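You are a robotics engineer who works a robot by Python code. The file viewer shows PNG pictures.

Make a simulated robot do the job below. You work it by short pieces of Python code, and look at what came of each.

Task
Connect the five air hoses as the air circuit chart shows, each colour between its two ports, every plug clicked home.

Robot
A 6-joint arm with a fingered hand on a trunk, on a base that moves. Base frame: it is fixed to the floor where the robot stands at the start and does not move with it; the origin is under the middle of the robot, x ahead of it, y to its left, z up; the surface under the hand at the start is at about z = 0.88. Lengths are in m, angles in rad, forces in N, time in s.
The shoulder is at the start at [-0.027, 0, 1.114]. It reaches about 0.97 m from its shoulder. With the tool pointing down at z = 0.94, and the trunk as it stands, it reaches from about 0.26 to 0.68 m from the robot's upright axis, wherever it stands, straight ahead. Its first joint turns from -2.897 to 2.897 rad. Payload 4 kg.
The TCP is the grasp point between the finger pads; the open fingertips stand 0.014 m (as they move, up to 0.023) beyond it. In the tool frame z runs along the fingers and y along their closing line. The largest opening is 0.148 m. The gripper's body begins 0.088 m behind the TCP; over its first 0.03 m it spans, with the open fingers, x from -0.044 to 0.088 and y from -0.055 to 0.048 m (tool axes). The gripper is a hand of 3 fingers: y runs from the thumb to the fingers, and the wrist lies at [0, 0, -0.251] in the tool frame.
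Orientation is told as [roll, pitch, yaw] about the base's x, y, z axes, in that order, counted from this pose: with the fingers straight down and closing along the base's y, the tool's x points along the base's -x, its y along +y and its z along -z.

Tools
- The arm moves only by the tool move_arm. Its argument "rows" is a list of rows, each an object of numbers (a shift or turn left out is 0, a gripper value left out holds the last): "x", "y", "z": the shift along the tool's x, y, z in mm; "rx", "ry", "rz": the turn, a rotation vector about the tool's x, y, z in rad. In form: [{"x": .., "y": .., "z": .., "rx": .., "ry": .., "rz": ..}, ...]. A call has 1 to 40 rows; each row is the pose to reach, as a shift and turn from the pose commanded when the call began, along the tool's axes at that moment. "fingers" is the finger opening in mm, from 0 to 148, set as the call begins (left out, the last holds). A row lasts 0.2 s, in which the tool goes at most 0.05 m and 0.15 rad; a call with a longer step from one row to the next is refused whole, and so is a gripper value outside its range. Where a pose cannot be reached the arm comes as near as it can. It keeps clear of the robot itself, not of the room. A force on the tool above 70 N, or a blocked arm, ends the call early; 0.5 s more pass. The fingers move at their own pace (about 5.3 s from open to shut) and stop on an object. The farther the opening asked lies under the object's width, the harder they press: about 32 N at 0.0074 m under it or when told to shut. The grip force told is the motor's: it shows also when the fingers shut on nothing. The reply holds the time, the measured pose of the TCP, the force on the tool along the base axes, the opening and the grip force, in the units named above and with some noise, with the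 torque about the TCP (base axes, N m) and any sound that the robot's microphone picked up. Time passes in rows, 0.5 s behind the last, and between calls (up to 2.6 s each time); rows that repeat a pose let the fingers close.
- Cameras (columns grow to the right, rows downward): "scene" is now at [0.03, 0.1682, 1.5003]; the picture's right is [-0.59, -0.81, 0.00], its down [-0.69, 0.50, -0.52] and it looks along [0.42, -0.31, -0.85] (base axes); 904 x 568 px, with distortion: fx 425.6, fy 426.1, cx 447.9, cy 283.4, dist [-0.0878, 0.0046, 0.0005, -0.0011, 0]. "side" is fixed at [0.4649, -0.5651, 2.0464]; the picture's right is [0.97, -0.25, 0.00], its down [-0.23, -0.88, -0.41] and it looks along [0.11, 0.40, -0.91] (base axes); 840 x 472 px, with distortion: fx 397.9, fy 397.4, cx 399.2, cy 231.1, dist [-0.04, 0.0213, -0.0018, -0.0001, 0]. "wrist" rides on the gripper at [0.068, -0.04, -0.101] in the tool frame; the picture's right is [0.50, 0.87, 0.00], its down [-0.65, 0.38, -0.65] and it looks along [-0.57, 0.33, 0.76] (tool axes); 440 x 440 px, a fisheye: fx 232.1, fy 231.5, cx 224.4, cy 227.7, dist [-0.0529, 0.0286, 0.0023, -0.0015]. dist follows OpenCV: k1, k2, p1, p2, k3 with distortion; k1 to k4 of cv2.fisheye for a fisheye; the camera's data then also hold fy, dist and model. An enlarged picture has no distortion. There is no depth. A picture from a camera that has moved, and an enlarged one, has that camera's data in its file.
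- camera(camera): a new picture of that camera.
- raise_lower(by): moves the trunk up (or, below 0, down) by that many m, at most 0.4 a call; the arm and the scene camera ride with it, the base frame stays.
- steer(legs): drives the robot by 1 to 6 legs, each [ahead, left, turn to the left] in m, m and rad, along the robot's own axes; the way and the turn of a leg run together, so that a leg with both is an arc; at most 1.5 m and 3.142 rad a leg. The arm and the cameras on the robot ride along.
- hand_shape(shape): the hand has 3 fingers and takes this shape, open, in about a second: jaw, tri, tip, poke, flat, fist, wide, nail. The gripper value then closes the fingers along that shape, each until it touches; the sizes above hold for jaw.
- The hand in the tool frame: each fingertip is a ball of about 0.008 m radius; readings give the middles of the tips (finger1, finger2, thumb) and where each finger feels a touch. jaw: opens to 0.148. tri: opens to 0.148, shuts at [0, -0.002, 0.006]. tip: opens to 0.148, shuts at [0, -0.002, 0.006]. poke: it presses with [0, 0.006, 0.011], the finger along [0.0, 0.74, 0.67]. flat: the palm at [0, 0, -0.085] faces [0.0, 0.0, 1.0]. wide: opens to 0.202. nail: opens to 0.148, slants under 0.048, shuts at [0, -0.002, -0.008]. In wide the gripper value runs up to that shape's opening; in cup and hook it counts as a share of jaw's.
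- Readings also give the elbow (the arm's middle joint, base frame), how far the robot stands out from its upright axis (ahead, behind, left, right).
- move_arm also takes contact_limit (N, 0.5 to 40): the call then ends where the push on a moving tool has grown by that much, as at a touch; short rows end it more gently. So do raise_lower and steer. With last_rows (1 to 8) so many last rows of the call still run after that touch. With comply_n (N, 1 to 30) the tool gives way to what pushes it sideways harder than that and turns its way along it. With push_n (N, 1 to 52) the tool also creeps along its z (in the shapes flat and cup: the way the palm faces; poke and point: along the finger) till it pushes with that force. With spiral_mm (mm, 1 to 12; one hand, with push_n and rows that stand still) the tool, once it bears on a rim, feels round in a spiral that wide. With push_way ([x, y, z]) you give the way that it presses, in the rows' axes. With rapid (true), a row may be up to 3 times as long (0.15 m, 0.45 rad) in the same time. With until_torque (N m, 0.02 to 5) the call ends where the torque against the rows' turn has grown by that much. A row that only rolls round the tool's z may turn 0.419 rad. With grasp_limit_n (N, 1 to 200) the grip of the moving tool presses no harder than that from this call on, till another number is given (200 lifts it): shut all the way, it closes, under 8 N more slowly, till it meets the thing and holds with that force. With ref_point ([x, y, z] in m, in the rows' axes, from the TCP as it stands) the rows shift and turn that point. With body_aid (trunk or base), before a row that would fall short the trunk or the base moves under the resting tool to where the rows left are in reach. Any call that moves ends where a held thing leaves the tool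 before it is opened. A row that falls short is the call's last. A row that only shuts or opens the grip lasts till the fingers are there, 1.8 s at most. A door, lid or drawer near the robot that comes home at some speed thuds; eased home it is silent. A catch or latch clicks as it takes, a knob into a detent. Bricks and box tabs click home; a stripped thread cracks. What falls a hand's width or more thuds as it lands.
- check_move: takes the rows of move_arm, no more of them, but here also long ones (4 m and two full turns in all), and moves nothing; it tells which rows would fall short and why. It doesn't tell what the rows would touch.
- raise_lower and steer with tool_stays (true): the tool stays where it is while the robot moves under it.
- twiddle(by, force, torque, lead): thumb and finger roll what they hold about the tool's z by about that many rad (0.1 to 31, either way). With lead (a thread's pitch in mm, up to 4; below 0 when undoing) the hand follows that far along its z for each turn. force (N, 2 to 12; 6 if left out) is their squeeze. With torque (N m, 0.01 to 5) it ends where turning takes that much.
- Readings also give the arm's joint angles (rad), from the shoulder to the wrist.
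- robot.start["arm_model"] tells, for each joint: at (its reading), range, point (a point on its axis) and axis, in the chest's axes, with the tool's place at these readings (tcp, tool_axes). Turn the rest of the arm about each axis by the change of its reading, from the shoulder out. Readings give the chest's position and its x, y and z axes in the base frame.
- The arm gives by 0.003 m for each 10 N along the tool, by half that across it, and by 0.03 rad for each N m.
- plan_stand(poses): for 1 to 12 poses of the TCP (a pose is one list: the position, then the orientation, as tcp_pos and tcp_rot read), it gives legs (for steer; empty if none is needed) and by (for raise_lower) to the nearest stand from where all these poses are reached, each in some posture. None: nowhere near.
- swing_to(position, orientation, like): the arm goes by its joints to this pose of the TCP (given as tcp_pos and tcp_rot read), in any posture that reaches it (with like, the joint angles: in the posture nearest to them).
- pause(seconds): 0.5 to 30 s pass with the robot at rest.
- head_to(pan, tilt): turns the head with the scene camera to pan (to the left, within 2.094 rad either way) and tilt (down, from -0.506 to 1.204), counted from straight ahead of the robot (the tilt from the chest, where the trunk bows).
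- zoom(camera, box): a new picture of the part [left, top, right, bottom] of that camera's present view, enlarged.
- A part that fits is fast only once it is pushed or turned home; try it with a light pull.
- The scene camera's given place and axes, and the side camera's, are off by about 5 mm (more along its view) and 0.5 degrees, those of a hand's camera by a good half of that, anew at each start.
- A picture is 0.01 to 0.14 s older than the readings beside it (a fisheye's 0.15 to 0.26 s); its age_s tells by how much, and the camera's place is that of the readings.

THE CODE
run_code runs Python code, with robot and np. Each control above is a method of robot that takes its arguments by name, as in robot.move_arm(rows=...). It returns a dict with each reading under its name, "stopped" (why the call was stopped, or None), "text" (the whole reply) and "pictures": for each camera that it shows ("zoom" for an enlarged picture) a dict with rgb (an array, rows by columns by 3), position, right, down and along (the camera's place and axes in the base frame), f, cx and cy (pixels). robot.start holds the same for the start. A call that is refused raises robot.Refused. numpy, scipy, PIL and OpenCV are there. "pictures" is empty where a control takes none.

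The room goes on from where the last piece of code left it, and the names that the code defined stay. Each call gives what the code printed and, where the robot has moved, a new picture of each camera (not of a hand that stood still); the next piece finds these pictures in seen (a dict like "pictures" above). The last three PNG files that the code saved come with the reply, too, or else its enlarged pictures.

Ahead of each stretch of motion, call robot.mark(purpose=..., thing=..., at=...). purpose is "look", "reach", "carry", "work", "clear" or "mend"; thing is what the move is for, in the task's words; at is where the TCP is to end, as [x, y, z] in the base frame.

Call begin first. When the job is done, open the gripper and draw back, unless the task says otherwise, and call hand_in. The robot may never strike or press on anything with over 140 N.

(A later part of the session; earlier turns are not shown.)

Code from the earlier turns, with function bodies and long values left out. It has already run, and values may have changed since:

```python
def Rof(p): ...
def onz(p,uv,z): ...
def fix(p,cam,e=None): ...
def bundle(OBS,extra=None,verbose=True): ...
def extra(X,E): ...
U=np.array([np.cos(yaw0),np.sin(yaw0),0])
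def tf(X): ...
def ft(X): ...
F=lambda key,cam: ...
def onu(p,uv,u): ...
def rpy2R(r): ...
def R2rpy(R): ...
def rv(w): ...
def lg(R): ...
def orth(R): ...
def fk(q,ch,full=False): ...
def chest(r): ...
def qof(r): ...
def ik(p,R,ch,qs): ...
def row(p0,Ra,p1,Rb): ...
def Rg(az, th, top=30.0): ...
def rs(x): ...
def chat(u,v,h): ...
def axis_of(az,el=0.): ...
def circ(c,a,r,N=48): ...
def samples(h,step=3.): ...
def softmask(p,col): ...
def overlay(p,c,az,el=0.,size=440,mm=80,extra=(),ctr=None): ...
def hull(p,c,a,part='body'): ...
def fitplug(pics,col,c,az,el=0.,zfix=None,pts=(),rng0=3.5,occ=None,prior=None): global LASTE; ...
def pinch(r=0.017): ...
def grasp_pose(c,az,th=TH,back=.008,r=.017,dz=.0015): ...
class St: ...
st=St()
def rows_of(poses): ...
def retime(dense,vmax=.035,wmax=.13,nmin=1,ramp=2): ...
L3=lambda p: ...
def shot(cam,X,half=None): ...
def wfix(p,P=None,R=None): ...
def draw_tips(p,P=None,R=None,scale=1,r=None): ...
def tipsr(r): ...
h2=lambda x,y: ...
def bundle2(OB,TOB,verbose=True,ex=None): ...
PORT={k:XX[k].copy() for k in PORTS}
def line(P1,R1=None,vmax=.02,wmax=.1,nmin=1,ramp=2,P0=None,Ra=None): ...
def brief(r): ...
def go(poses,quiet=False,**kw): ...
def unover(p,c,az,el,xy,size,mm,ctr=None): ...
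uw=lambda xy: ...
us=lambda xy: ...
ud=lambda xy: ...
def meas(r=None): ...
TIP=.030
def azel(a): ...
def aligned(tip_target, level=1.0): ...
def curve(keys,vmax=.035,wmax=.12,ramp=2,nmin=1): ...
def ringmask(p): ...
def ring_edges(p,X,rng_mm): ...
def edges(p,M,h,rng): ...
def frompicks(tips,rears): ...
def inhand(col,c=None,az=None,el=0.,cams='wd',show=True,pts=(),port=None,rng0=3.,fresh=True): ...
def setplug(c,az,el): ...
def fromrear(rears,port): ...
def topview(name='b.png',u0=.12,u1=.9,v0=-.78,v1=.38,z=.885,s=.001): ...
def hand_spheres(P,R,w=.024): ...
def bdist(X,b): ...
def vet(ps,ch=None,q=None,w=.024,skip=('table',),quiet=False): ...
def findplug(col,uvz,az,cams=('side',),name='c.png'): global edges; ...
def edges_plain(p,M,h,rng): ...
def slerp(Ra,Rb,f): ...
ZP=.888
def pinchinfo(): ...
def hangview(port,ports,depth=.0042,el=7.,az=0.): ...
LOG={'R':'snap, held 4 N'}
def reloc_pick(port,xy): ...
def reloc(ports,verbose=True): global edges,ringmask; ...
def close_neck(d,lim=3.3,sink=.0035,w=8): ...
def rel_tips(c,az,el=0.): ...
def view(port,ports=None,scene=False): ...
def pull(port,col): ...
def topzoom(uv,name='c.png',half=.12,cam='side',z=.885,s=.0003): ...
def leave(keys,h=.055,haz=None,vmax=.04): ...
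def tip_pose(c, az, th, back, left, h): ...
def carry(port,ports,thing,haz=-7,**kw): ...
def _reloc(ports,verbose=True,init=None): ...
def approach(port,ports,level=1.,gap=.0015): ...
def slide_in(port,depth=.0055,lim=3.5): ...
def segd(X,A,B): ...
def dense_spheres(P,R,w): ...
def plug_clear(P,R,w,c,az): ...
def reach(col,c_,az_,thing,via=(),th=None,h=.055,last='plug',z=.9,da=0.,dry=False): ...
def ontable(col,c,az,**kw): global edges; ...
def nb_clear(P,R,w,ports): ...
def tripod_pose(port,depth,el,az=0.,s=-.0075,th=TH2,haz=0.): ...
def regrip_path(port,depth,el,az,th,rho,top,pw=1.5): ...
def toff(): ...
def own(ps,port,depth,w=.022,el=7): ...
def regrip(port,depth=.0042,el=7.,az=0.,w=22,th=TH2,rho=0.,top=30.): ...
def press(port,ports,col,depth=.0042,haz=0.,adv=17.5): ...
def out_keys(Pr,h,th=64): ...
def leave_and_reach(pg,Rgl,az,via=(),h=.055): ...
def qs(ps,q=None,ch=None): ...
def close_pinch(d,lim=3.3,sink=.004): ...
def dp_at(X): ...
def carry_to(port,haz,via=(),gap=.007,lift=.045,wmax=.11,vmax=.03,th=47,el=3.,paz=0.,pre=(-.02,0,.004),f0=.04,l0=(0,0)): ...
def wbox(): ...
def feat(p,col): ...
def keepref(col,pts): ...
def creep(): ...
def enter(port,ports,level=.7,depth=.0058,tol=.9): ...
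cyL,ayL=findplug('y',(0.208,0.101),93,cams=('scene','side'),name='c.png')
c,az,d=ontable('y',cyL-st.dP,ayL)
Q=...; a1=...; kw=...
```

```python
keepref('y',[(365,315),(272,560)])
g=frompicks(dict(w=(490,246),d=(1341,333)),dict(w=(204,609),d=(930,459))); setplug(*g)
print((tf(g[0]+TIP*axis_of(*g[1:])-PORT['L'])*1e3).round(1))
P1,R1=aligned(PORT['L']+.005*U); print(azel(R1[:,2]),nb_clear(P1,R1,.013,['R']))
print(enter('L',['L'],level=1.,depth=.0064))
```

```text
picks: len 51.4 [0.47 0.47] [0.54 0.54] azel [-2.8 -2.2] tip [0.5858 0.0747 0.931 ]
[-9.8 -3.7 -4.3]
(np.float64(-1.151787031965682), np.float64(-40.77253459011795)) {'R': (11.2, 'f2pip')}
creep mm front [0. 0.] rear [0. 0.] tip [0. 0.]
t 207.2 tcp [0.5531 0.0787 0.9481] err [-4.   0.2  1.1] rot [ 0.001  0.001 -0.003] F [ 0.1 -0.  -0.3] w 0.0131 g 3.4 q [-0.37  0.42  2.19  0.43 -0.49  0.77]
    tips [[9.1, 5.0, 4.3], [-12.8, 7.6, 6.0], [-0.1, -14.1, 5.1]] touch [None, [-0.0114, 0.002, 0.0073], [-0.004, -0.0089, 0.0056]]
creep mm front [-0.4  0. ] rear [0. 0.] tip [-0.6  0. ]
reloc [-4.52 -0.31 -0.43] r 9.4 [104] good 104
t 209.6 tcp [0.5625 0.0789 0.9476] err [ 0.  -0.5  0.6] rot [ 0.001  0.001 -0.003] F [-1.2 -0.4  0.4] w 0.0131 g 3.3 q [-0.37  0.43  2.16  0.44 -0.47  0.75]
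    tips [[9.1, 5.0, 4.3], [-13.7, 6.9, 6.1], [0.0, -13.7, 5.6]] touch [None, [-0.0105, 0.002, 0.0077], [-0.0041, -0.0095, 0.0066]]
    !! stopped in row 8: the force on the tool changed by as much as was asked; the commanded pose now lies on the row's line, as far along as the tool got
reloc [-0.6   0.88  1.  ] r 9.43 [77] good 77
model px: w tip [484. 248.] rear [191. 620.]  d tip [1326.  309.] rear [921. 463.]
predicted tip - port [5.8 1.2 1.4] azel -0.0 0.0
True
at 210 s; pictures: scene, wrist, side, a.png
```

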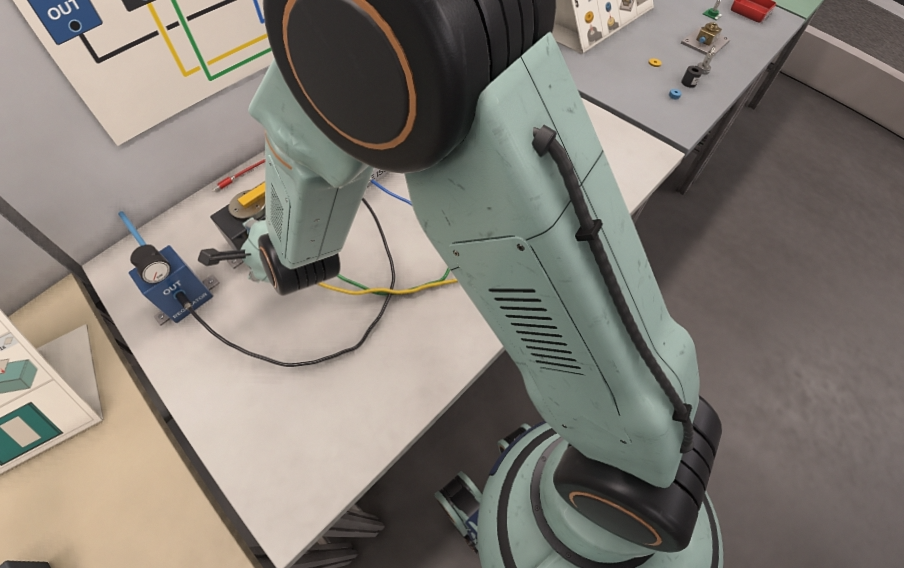

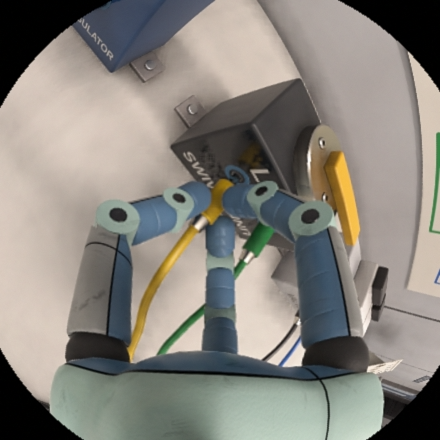

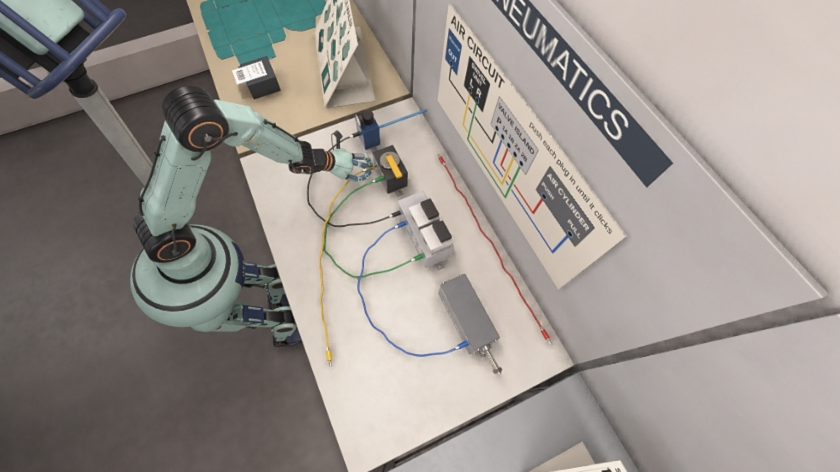

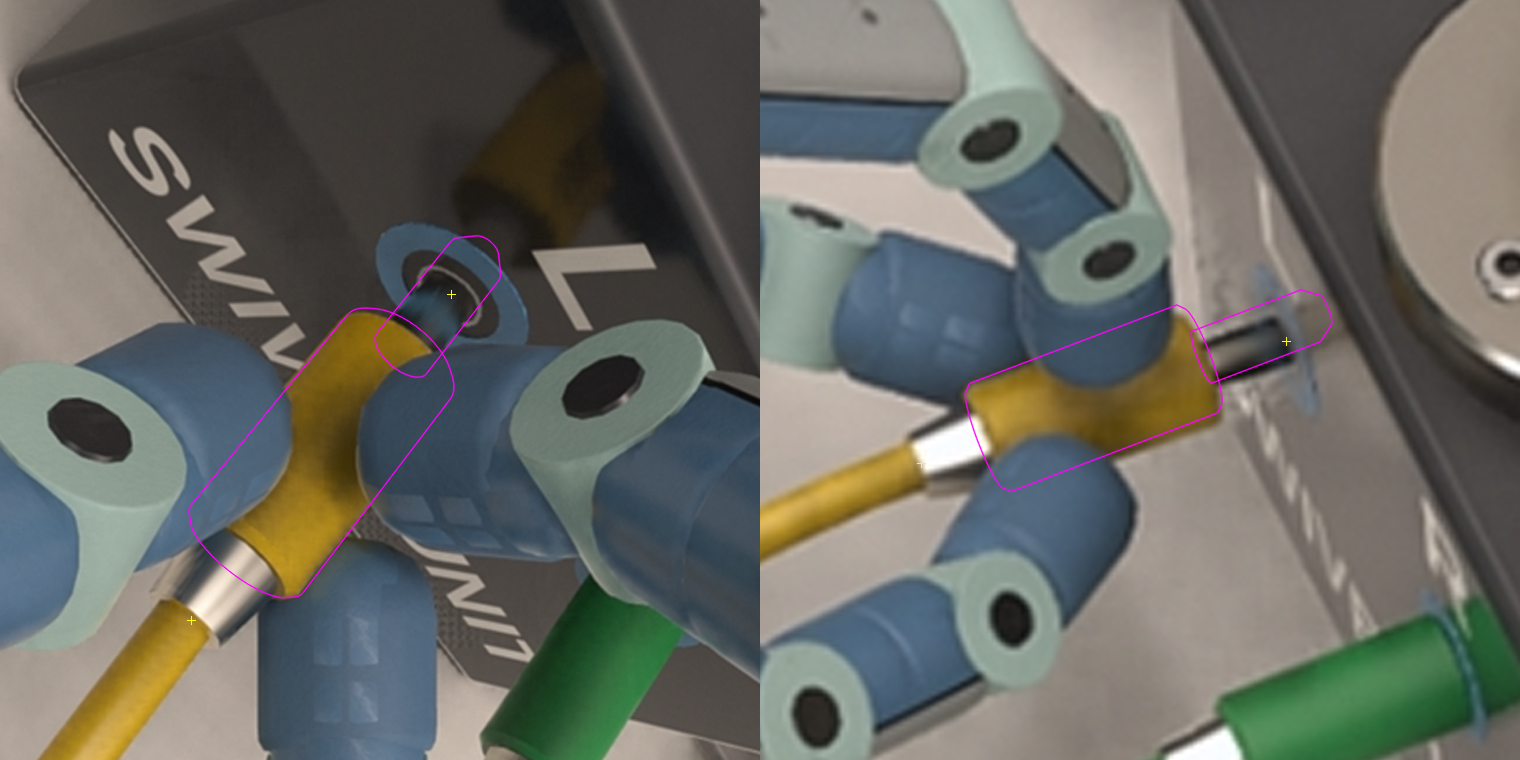

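```python
g=fromrear(dict(w=(188,616),d=(918,463)),'L')
ps=regrip_path('L',.0053,5,2,71,-15,32); print([nb_clear(p+st.dP,R,.022,['R'])['R'][0] for p,R in ps]); e=vet(ps,w=.022)
if e[0]<1e-3:
    r=regrip('L',.0053,el=5,az=2,th=71,rho=-15,top=32); hangview('L',['L'],.0053,5,2)
```

```text
rear-port [-46.3   1.5   1.2] [0.22 0.22] azel [-1.9 -1.5] depth 5.6
[11.0, 11.1, 10.6, 9.1, 6.4, 2.8, -1.6, -4.4]
rows 8 ik err 0.0000 max dq 0.14 qmin [-0.44  0.43  2.16  0.37 -1.18  0.64] qmax [-0.37  0.65  2.27  0.47 -0.47  0.75] {'swivel': (8, 'f1tip', 0), 'lever': (18, 'f1dip', 0), 'table': (18, 'thpip', 7)}
t 212.2 tcp [0.5571 0.078  0.935 ] err [-1.1 -0.2  1.2] rot [0.002 0.007 0.002] F [-0.6  0.5  0.5] w 0.0203 g 0.1 q [-0.42  0.65  2.27  0.36 -1.18  0.64]
    tips [[15.6, 8.5, 6.4], [-16.5, 9.6, 6.4], [0.5, -18.4, 6.0]] touch None
reloc [-0.21  1.25  1.18] r 9.37 [58] good 58
model px: w tip [442. 261.] rear [257. 614.]  d tip [1322.  294.] rear [927. 481.]
predicted tip - port [5.3 0.2 0.5] azel 2.0 5.0
at 212 s; pictures: scene, wrist, side, a.png
```

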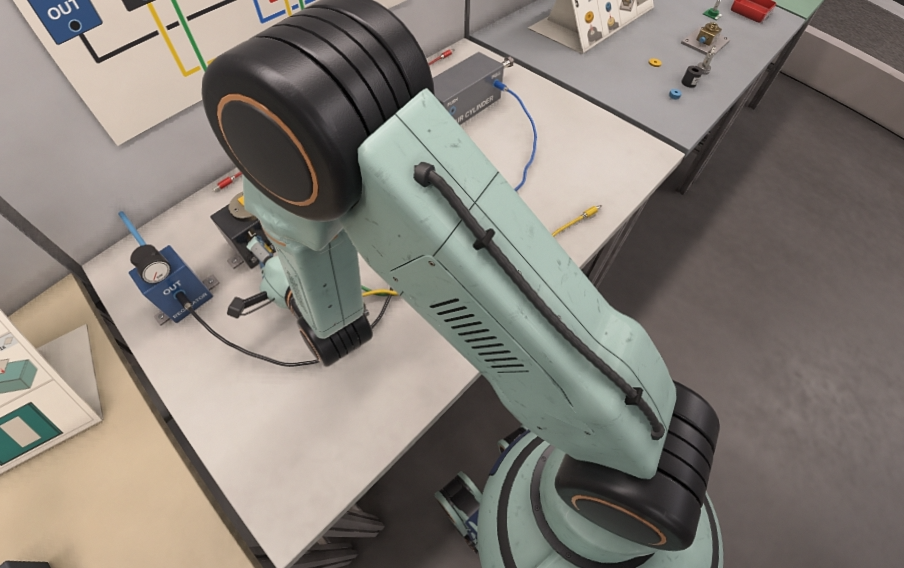

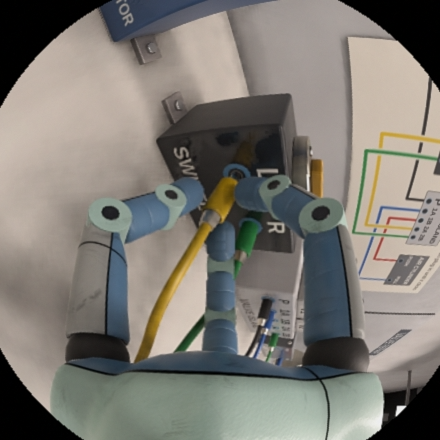

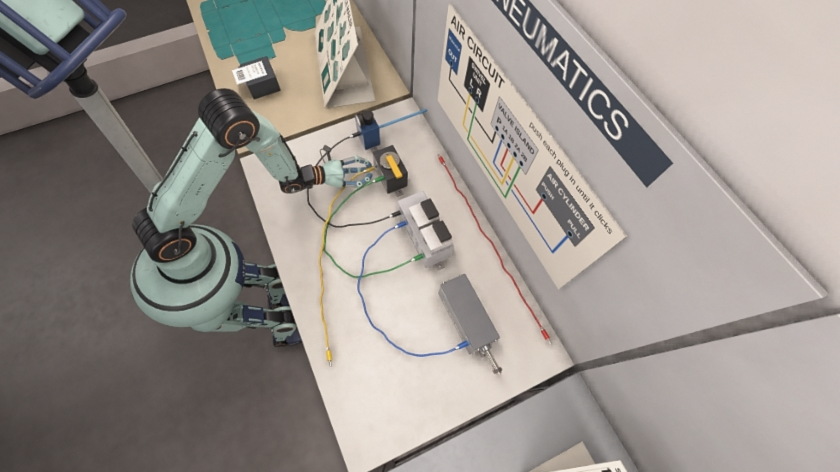

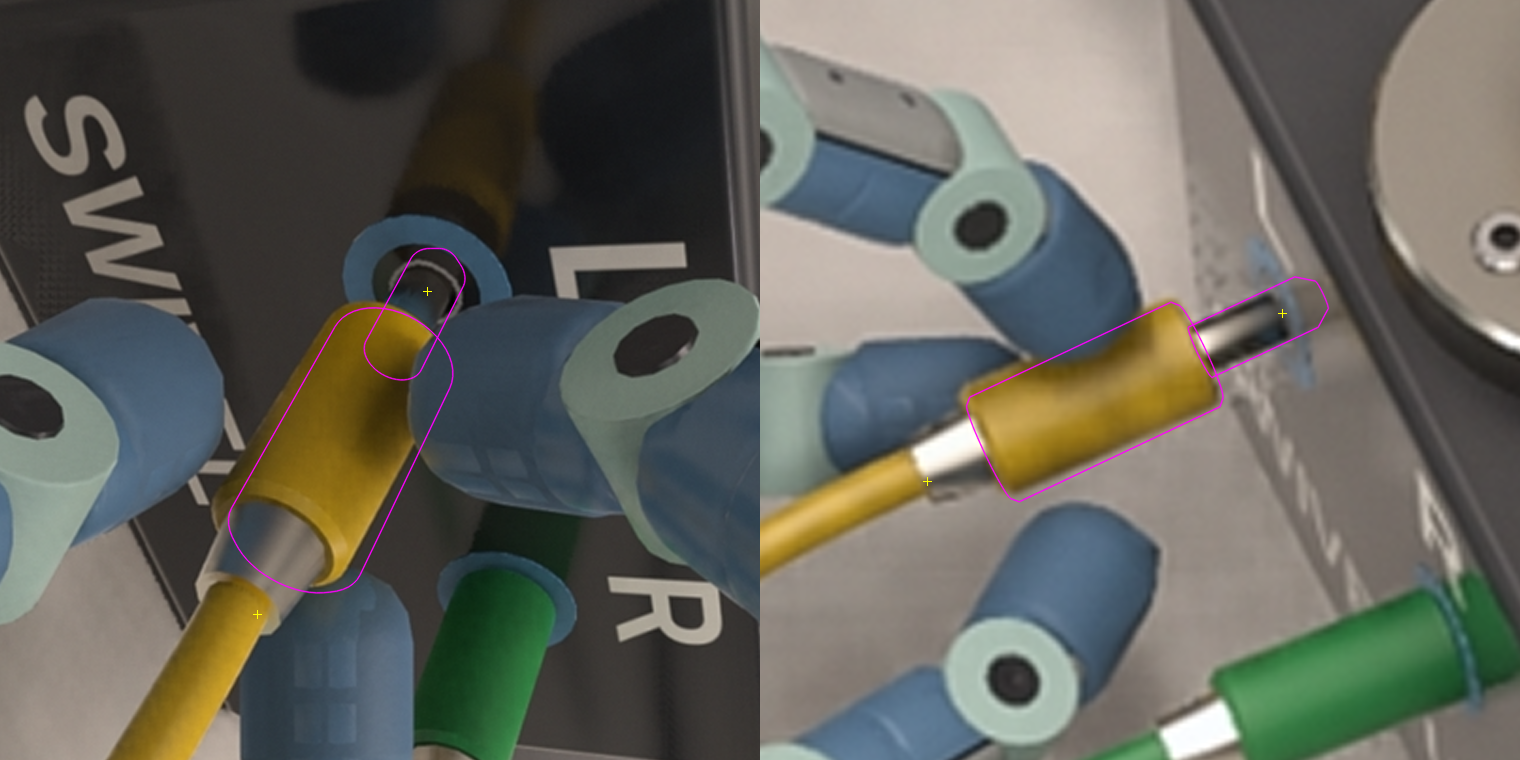

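```python
print(press('L',['L'],'yellow',depth=.005,adv=17)); print(LOG)
```

```text
t 213.3 tcp [0.5574 0.0806 0.9387] err [-0.8  0.3  1.7] rot [0.001 0.004 0.001] F [-0.3 -0.8  0.6] w 0.0114 g 20.0 q [-0.43  0.64  2.27  0.37 -1.17  0.64]
    tips [[10.4, 5.7, 4.7], [-11.0, 7.4, 5.1], [0.1, -12.3, 4.5]] touch [[0.0058, 0.0037, 0.0069], [-0.0074, 0.0044, 0.0051], [-0.0006, -0.0068, 0.0042]]
t 215.6 tcp [0.5705 0.0809 0.9373] err [-4.7  0.6  0.3] rot [-0.     0.002  0.003] F [-8.6 -0.5 -0.6] w 0.0114 g 20.3 q [-0.42  0.65  2.23  0.36 -1.14  0.63]
    tips [[10.1, 5.8, 5.2], [-10.7, 5.9, 5.1], [0.1, -12.3, 4.5]] touch [[0.006, 0.0032, 0.0059], [-0.0076, 0.0035, 0.0037], [-0.0011, -0.0074, 0.0047]]
    !! heard: snap
t 216.5 tcp [0.5706 0.0806 0.9374] err [2.5 0.4 0.4] rot [-0.001 -0.001  0.002] F [3.2 0.4 0.4] w 0.0112 g 19.4 q [-0.42  0.65  2.24  0.36 -1.15  0.63]
    tips [[10.0, 5.6, 5.4], [-11.4, 7.4, 5.2], [0.1, -12.3, 4.5]] touch [[0.0063, 0.0032, 0.0071], [-0.0072, 0.0043, 0.0047], [-0.0012, -0.0071, 0.0049]]
reloc [1.   1.24 1.08] r 9.24 [42] good 42
model px: w tip [430. 266.] rear [280. 610.]  d tip [1326.  309.] rear [922. 463.]
predicted tip - port [16.  0.  0.] azel 0.0 0.0
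True
{'R': 'snap, held 4 N', '2B': 'snap, pull 6.1 N', 'OUT': 'snap, pull 3.5 N', 'P': 'snap, pull 6.1 N', '1A': 'snap, pull 2.9 N', 'PULL': 'snap, pull 4.9 N', 'L': 'snap, pull 3.2 N'}
at 217 s; pictures: scene, wrist, side, a.png
```

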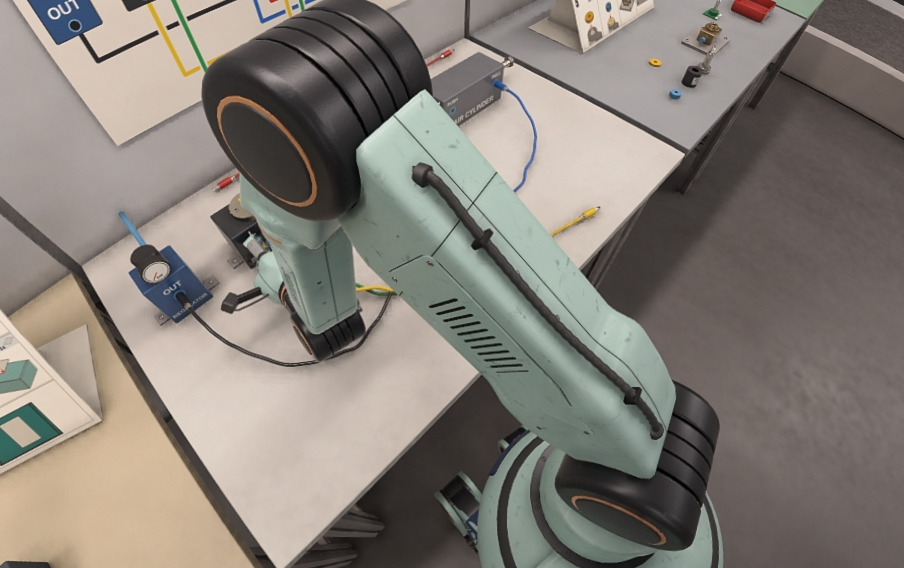

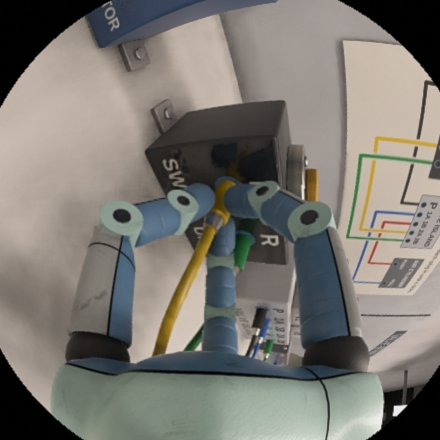

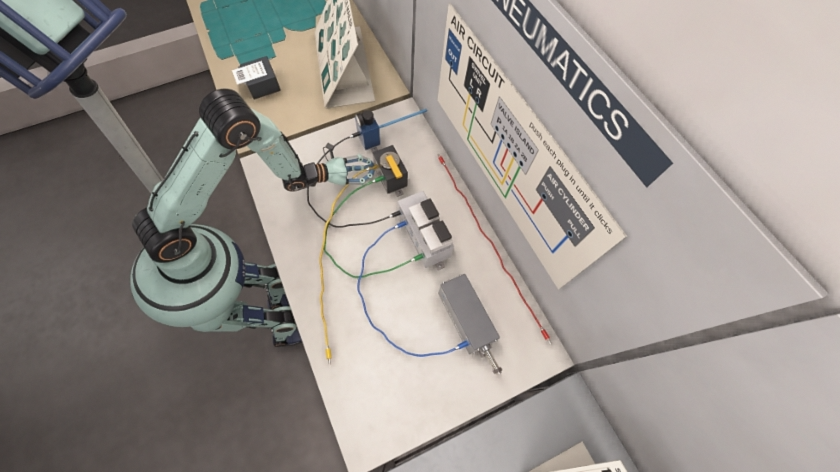

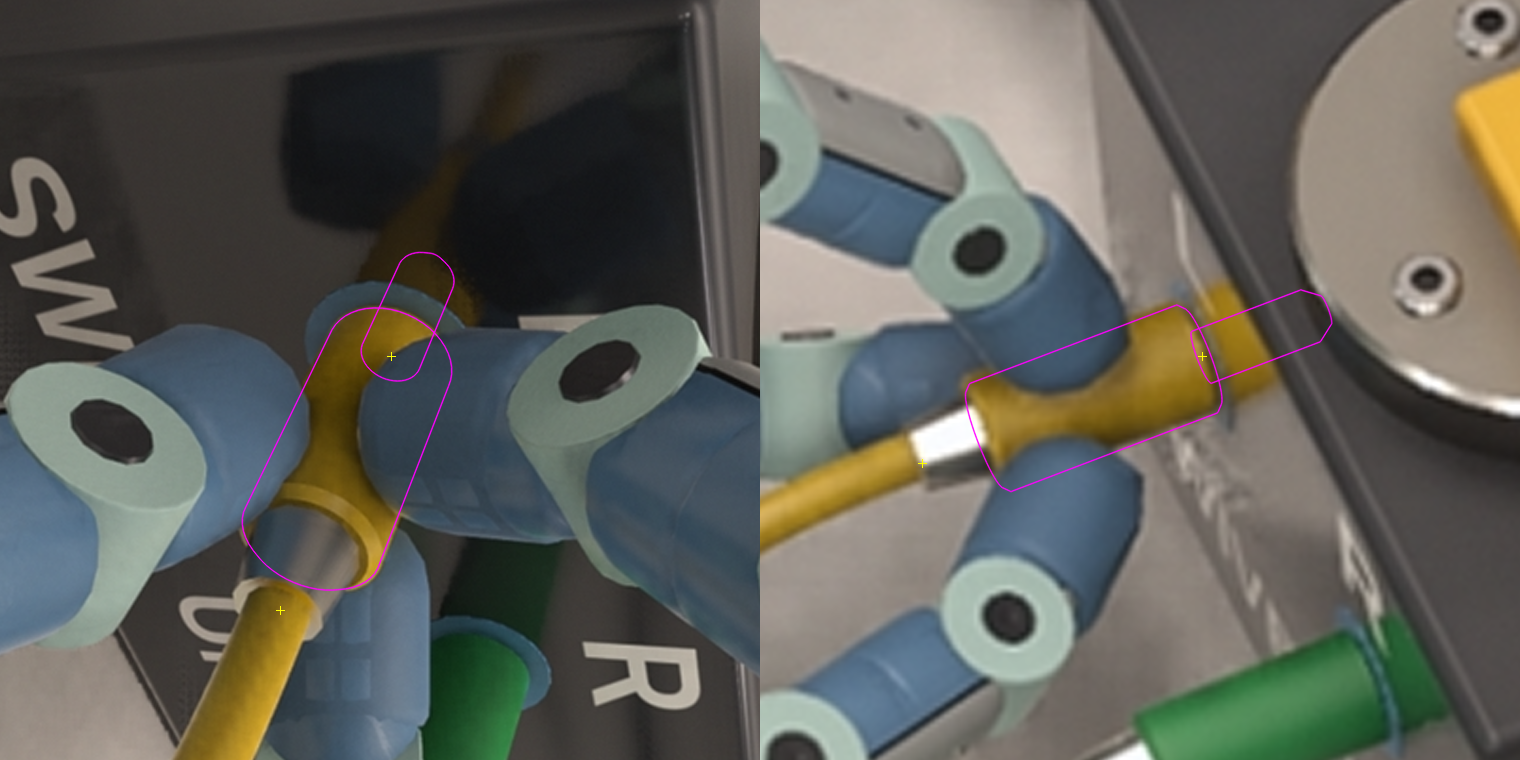

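```python
p=fix(seen['side'],'side'); X=tf(onz(p,(329,352),ZP)); print(X)
cyR,ayR=findplug('y',X[:2],-106,cams=('side','scene'))
via=[(ft([.50,-.12,1.02]),Rg(-32,58)),(ft([.35,-.33,.99]),Rg(-80,55))]
reach('y',cyR,ayR,'',via=via,th=54,dry=True)
topview()
```

```text
[ 0.2375 -0.4106  0.888 ]
found y [ 0.2341 -0.4143  0.888 ] -102.5 [70, 101] 0.08
rows 23 ik err 0.0000 max dq 0.12 qmin [-0.47  0.22  2.25  0.37 -1.12  0.57] qmax [ 0.44  0.62  2.36  1.42 -0.68  0.83] {'swivel': (7, 'f1tip', 0), 'lever': (18, 'f1tip', 0), 'table': (11, 'f2pip', 22)}
at 217 s; pictures: c.png, b.png
```

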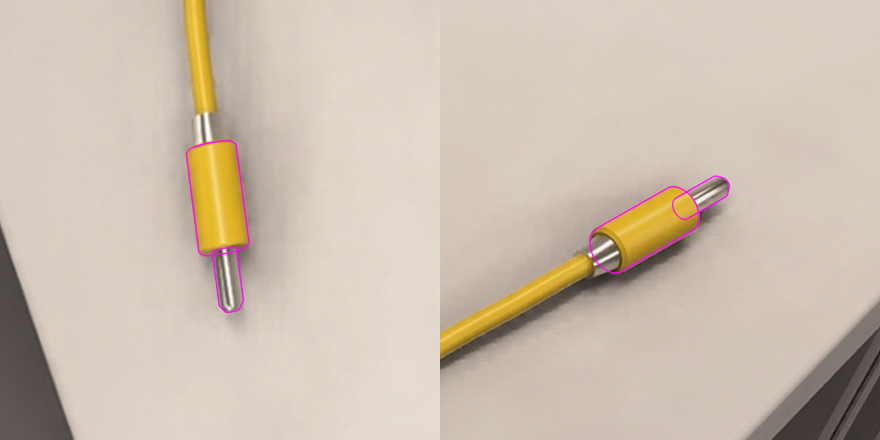

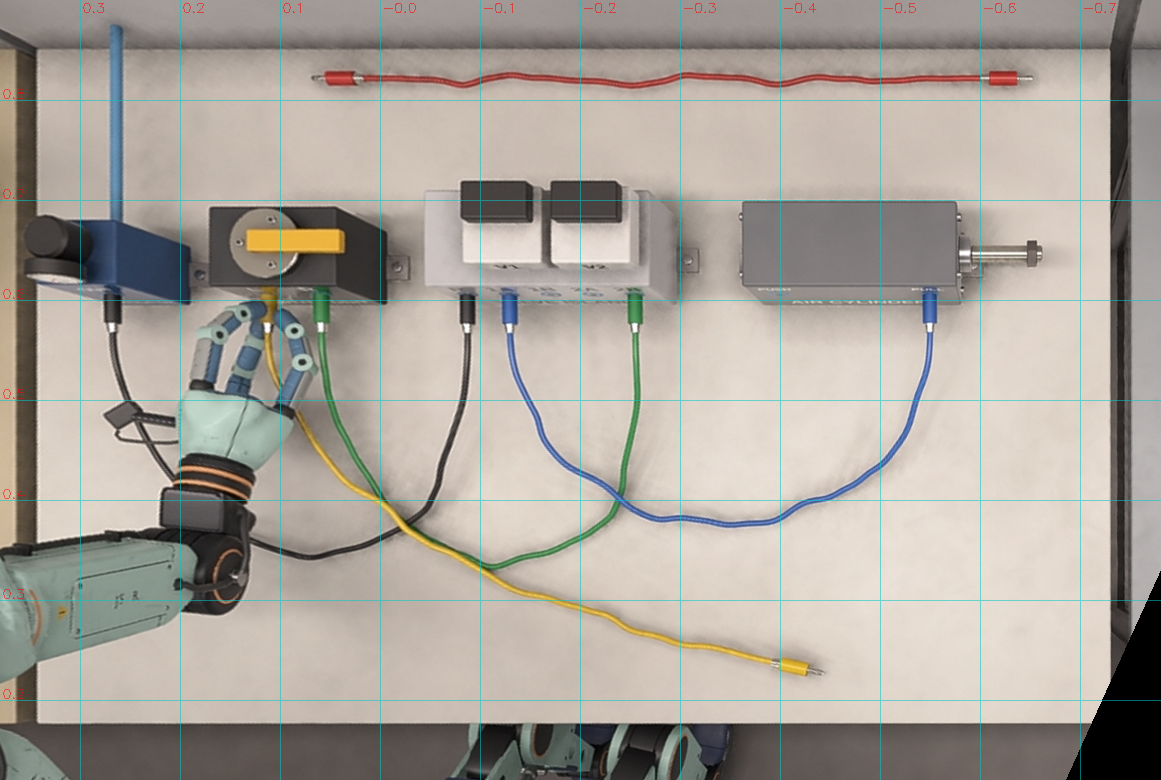

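```python
ayR=-105.
ok=reach('y',cyR,ayR,'yellow hose plug (other end)',via=via,th=54,last='yellow hose plug in L')
st.rho,st.top=0.,30.
```

```text
rows 23 ik err 0.0000 max dq 0.12 qmin [-0.47  0.22  2.23  0.37 -1.12  0.57] qmax [ 0.43  0.62  2.36  1.49 -0.68  0.79] {'swivel': (7, 'f1tip', 0), 'lever': (18, 'f1tip', 0), 'table': (11, 'f2pip', 22)}
t 222.4 tcp [ 0.2335 -0.4097  0.9015] err [-0.2 -1.4  1.5] rot [0.002 0.002 0.001] F [-0.1 -0.8  0.2] w 0.0248 g 0.1 q [ 0.43  0.57  2.22  1.4  -0.83  0.79]
    tips [[17.6, 9.8, 6.7], [-17.4, 9.6, 5.9], [0.2, -19.1, 5.1]] touch [None, None, [-0.0048, -0.0216, 0.0149]]
at 222 s; pictures: scene, wrist, side
```

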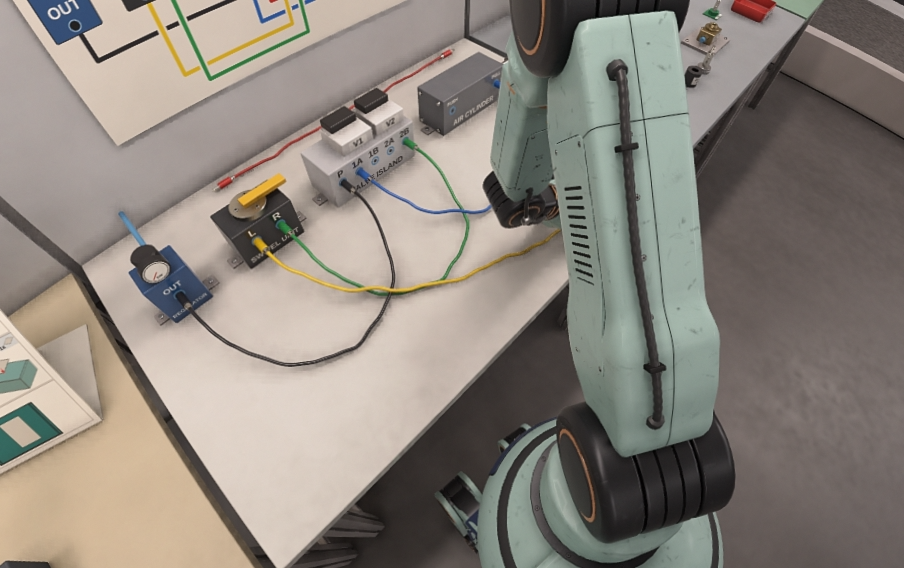

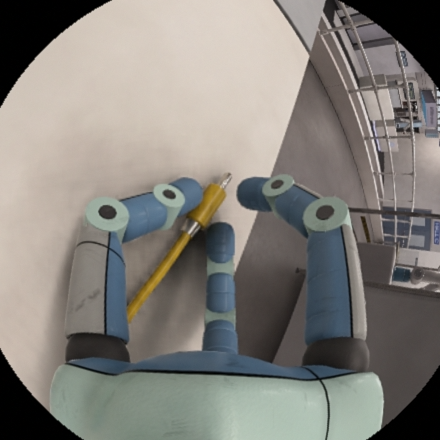

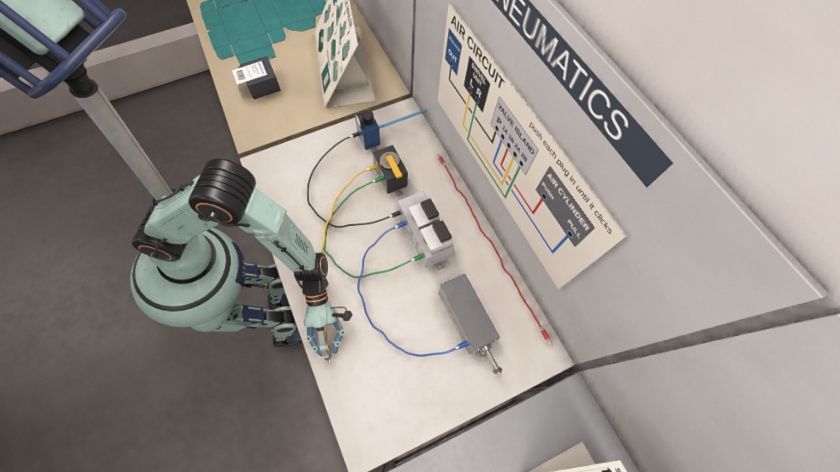

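```python
c,az,d=ontable('y',cyR-st.dP,ayR)
kw=dict(paz=-3,lift=.045,f0=.03,th=47,el=2,via=[(ft([.37,-.35,.985]),Rg(-58,52)),(ft([.495,-.25,.98]),Rg(-16,48))],pre=(-.012,0,.010),gap=.008)
e=vet(carry_to('2A',-1,**kw)[0],w=.012)
```

```text
on table [ 0.2349 -0.4115  0.8872] -103.2 [66] 0.1 hand should go: along -5.1 left 1.8
rows 23 ik err 0.0000 max dq 0.23 qmin [ 0.36  0.27  1.99 -1.07 -0.83  0.68] qmax [ 0.47  0.55  2.37  1.42 -0.4   1.73] {'valve': (24, 'f1tip', 20), 'table': (18, 'thpip', 0)}
at 222 s; pictures: c.png
```

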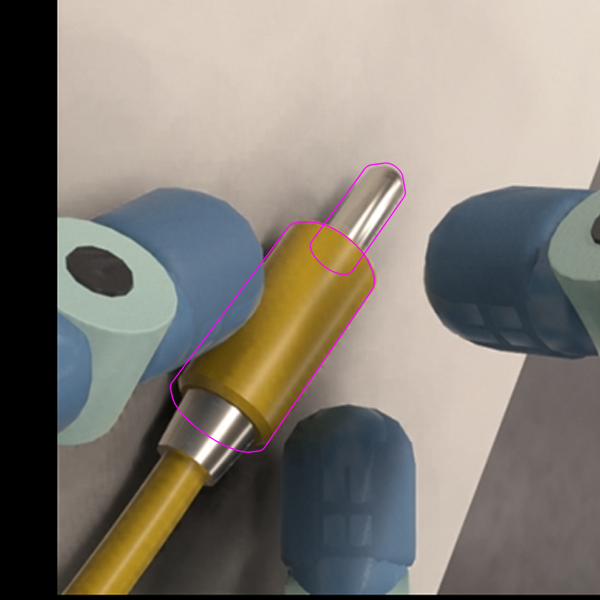

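```python
r=go([(st.P+d,st.R)],quiet=True)
if close_pinch(np.zeros(3),sink=.0043):
    carry('2A',['2A'],'yellow hose plug to port 2A',haz=-1,**kw)
```

```text
t 224.1 tcp [ 0.2373 -0.4025  0.8986] err [0.6 1.4 2.9] rot [-0.001  0.     0.003] F [ 2.  -0.1  4. ] w 0.0154 g 3.0 q [ 0.42  0.57  2.22  1.41 -0.83  0.8 ]
    tips [[10.1, 6.1, 4.3], [-12.3, 8.8, 6.4], [0.3, -13.1, 4.4]] touch [None, [-0.01, 0.0037, 0.0063], [-0.0033, -0.0122, 0.0095]]
pinch dist 25.3 ok True
rows 23 ik err 0.0000 max dq 0.23 qmin [ 0.36  0.27  1.99 -1.07 -0.83  0.69] qmax [ 0.45  0.56  2.37  1.42 -0.4   1.74] {'valve': (24, 'f1tip', 20), 'table': (14, 'thpip', 0)}
t 228.8 tcp [ 0.5489 -0.2302  0.9444] err [0.1 0.3 0.1] rot [-0.003  0.     0.003] F [ 0.8 -0.8 -0.2] w 0.0149 g 3.1 q [ 0.36  0.49  1.99 -1.06 -0.47  1.73]
    tips [[10.1, 6.1, 4.3], [-13.0, 7.4, 5.9], [0.4, -15.7, 5.4]] touch [None, [-0.0108, 0.002, 0.0074], [-0.0038, -0.0097, 0.0069]]
    !! mean force: [0.14, 0.11, 0.0]
reloc [1.07 1.83 0.79] r 9.36 [118] good 118
model px: w tip [498. 255.] rear [166. 605.]  d tip [1328.  309.] rear [920. 464.]
predicted tip - port [-8.2  0.2 -0.2] azel -3.0 2.0
at 229 s; pictures: scene, wrist, side, a.png
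```

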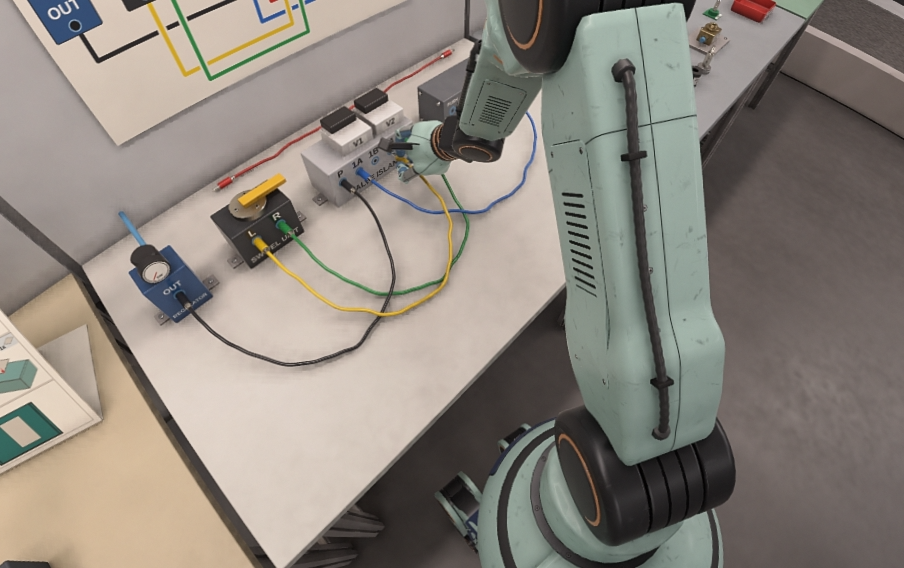

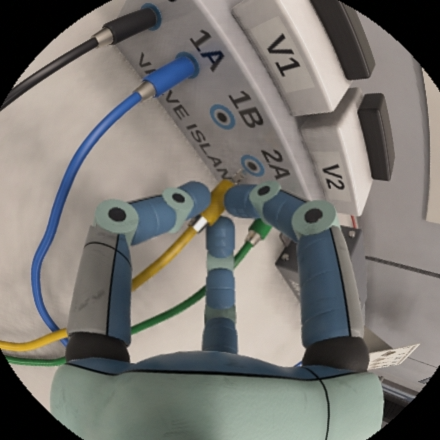

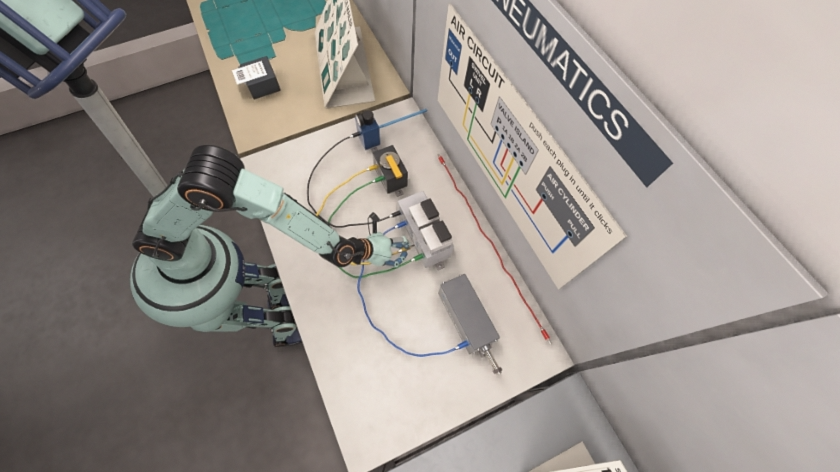

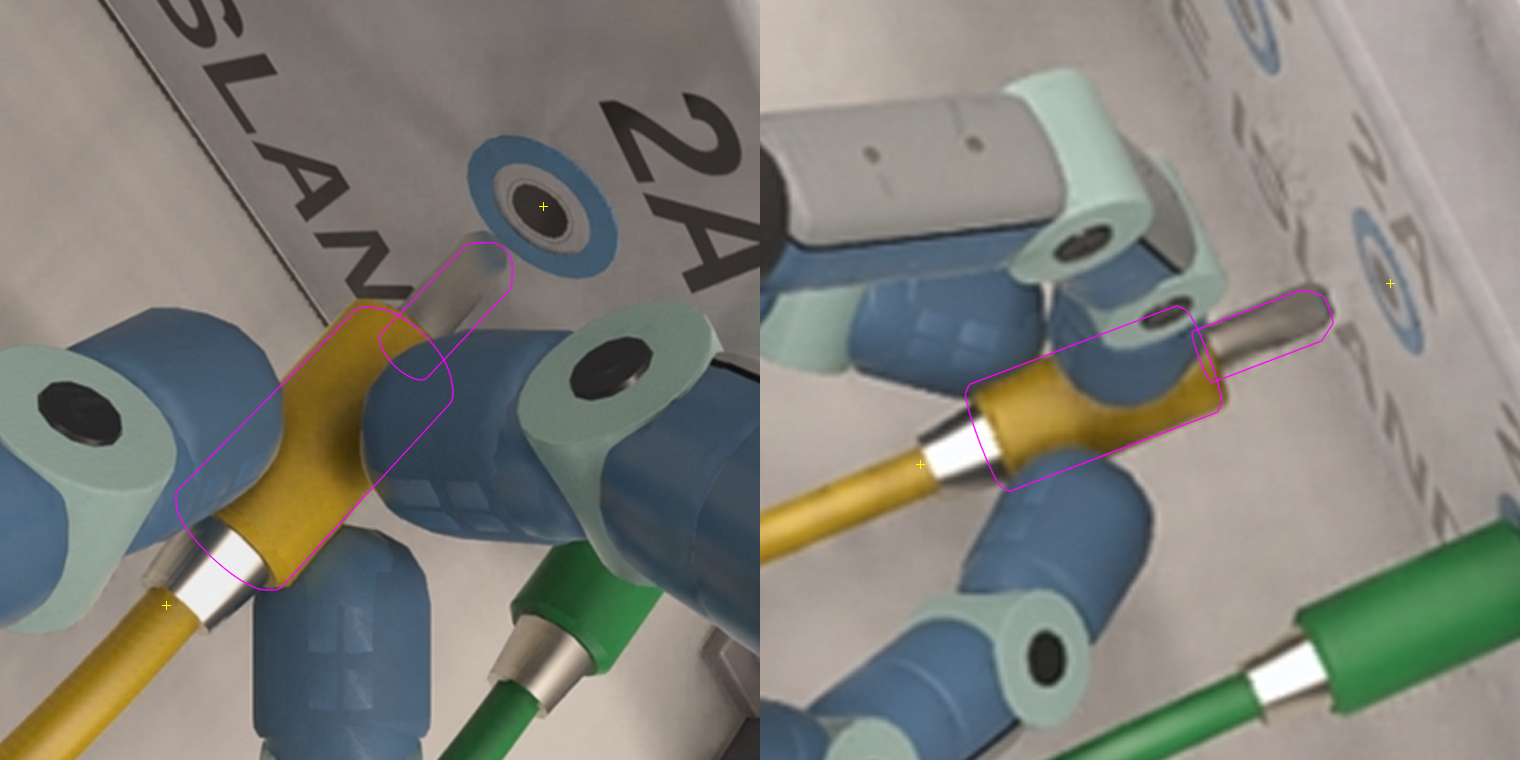

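```python
keepref('y',[(360,305),(240,540)])
g=frompicks(dict(w=(493,243),d=(1332,308)),dict(w=(180,603),d=(931,463))); setplug(*g)
print((tf(g[0]+TIP*axis_of(*g[1:])-PORT['2A'])*1e3).round(1))
print(enter('2A',['2A'],level=1.,depth=.0062))
```

```text
picks: len 51.9 [0.25 0.25] [0.09 0.09] azel [-1.7 -0.2] tip [ 0.5887 -0.2308  0.9336]
[-7.1  0.8 -1.7]
creep mm front [0. 0.] rear [0. 0.] tip [0. 0.]
t 230.0 tcp [ 0.5535 -0.2319  0.9462] err [-0.3  0.5  0.4] rot [-0.    -0.001  0.002] F [ 0.4 -0.5 -0.7] w 0.0149 g 2.6 q [ 0.38  0.5   1.96 -1.14 -0.48  1.78]
    tips [[10.1, 6.1, 4.3], [-13.0, 7.4, 5.9], [0.4, -15.7, 5.4]] touch [None, [-0.0099, 0.0023, 0.008], [-0.0045, -0.0099, 0.0064]]
creep mm front [0. 0.] rear [0. 0.] tip [0. 0.]
reloc [1.04 1.68 0.85] r 9.37 [98] good 98
t 231.5 tcp [ 0.561  -0.2321  0.9464] err [-1.1  0.1  0.7] rot [-0.    -0.001  0.002] F [-2.6  0.2 -0.3] w 0.0149 g 3.0 q [ 0.37  0.52  1.94 -1.16 -0.48  1.8 ]
    tips [[10.1, 6.1, 4.3], [-13.1, 7.0, 6.1], [0.4, -15.7, 5.4]] touch [None, [-0.0115, 0.0011, 0.0065], [-0.0035, -0.0104, 0.0077]]
reloc [-0.43  1.53  0.71] r 9.32 [70] good 70
model px: w tip [491. 252.] rear [178. 612.]  d tip [1323.  303.] rear [925. 471.]
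predicted tip - port [ 4.7 -0.2 -0.1] azel -0.0 -0.0
True
at 232 s; pictures: scene, wrist, side, a.png
```

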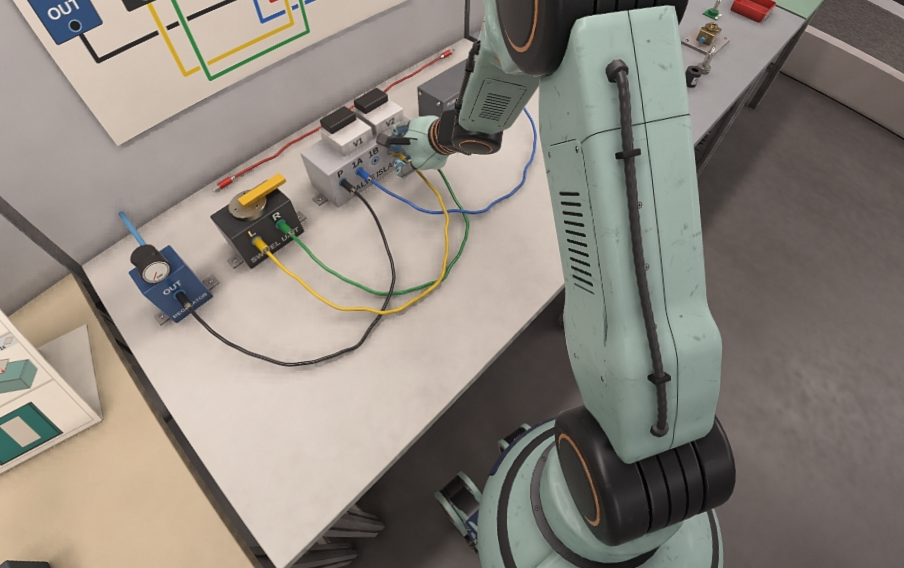

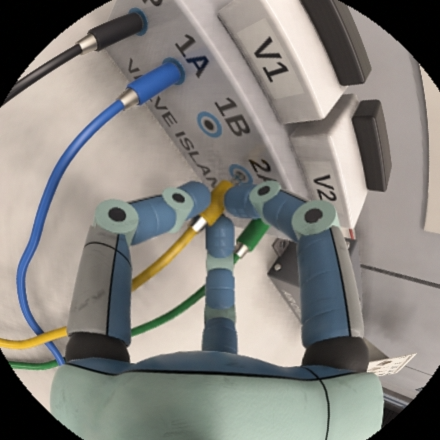

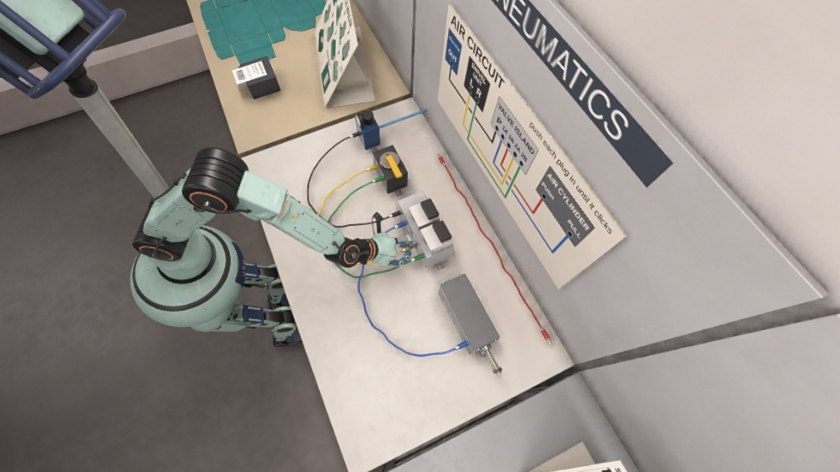

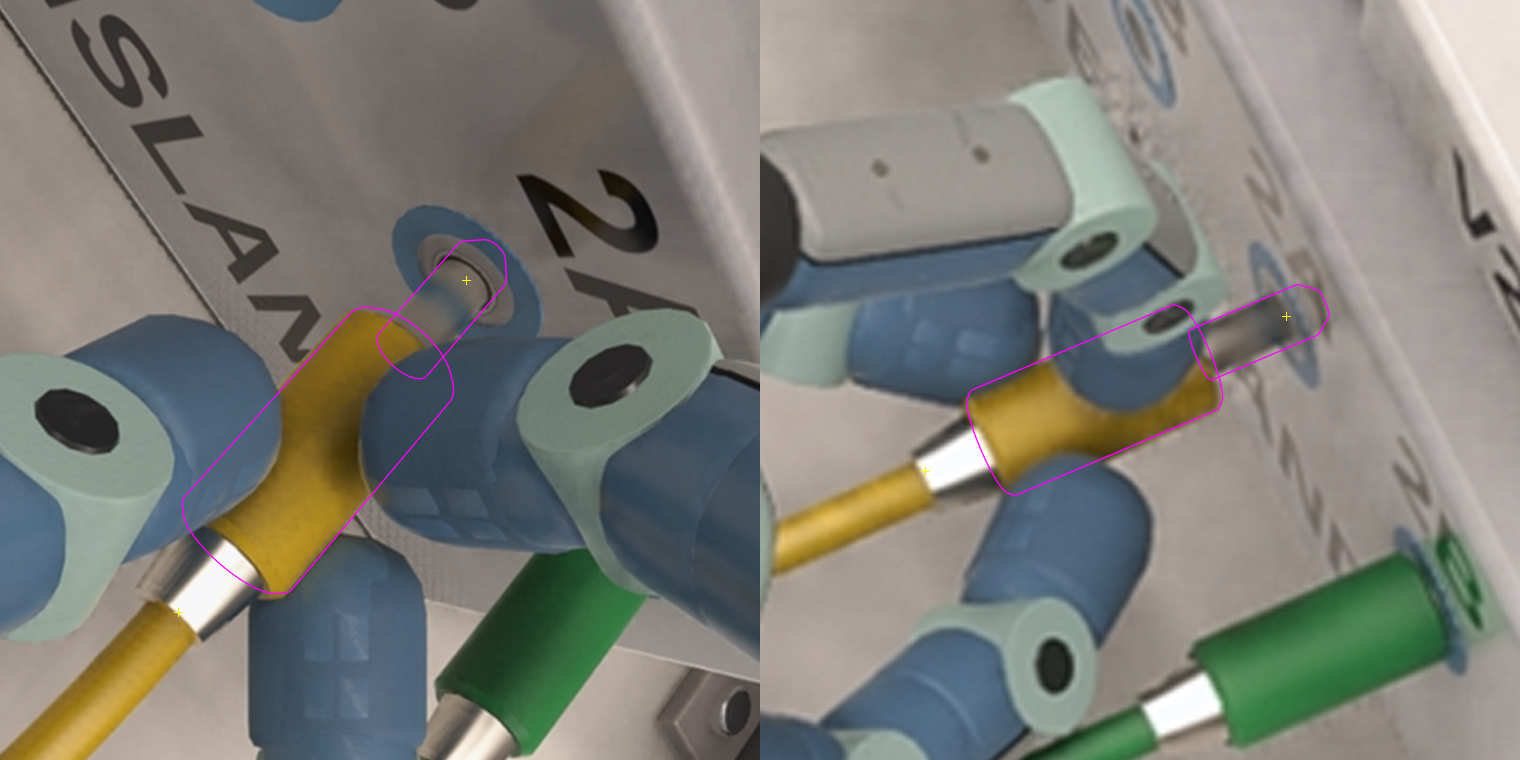

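```python
g=fromrear(dict(w=(173,619),d=(922,477)),'2A')
ps=regrip_path('2A',.0043,7,-2,70,-25,40); print([nb_clear(p+st.dP,R,.022,['2B','1A']) for p,R in ps][-1]); e=vet(ps,w=.022)
if e[0]<1e-3 and e[1]<.4:
    r=regrip('2A',.0043,el=7,az=-2,th=70,rho=-25,top=40); hangview('2A',['2A'],.0043,7,-2)
```

```text
rear-port [-47.9  -0.5  -0.6] [0.07 0.07] azel [0.6 0.7] depth 4.1
{'2B': (0.4, 'f2dip'), '1A': (25.5, 'cam')}
rows 9 ik err 0.0000 max dq 0.34 qmin [ 0.32  0.51  1.94 -1.15 -1.1   0.53] qmax [ 0.37  0.68  2.14 -0.38 -0.47  1.8 ] {'valve': (8, 'f1tip', 0), 'vbody': (24, 'f1dip', 0), 'table': (8, 'thpip', 8)}
t 234.2 tcp [ 0.557  -0.2302  0.9339] err [-0.3 -0.5  1.5] rot [ 0.    -0.001 -0.   ] F [-0.  -0.2  1.1] w 0.0223 g 0.1 q [ 0.34  0.68  2.13 -0.39 -1.1   0.53]
    tips [[17.3, 9.3, 5.4], [-15.7, 9.0, 6.2], [-0.5, -19.9, 6.4]] touch None
reloc [0.73 1.17 0.59] r 9.29 [55] good 55
model px: w tip [453. 283.] rear [232. 577.]  d tip [1325.  299.] rear [923. 474.]
predicted tip - port [ 4.3 -0.1  0.5] azel -2.0 7.0
at 234 s; pictures: scene, wrist, side, a.png
```

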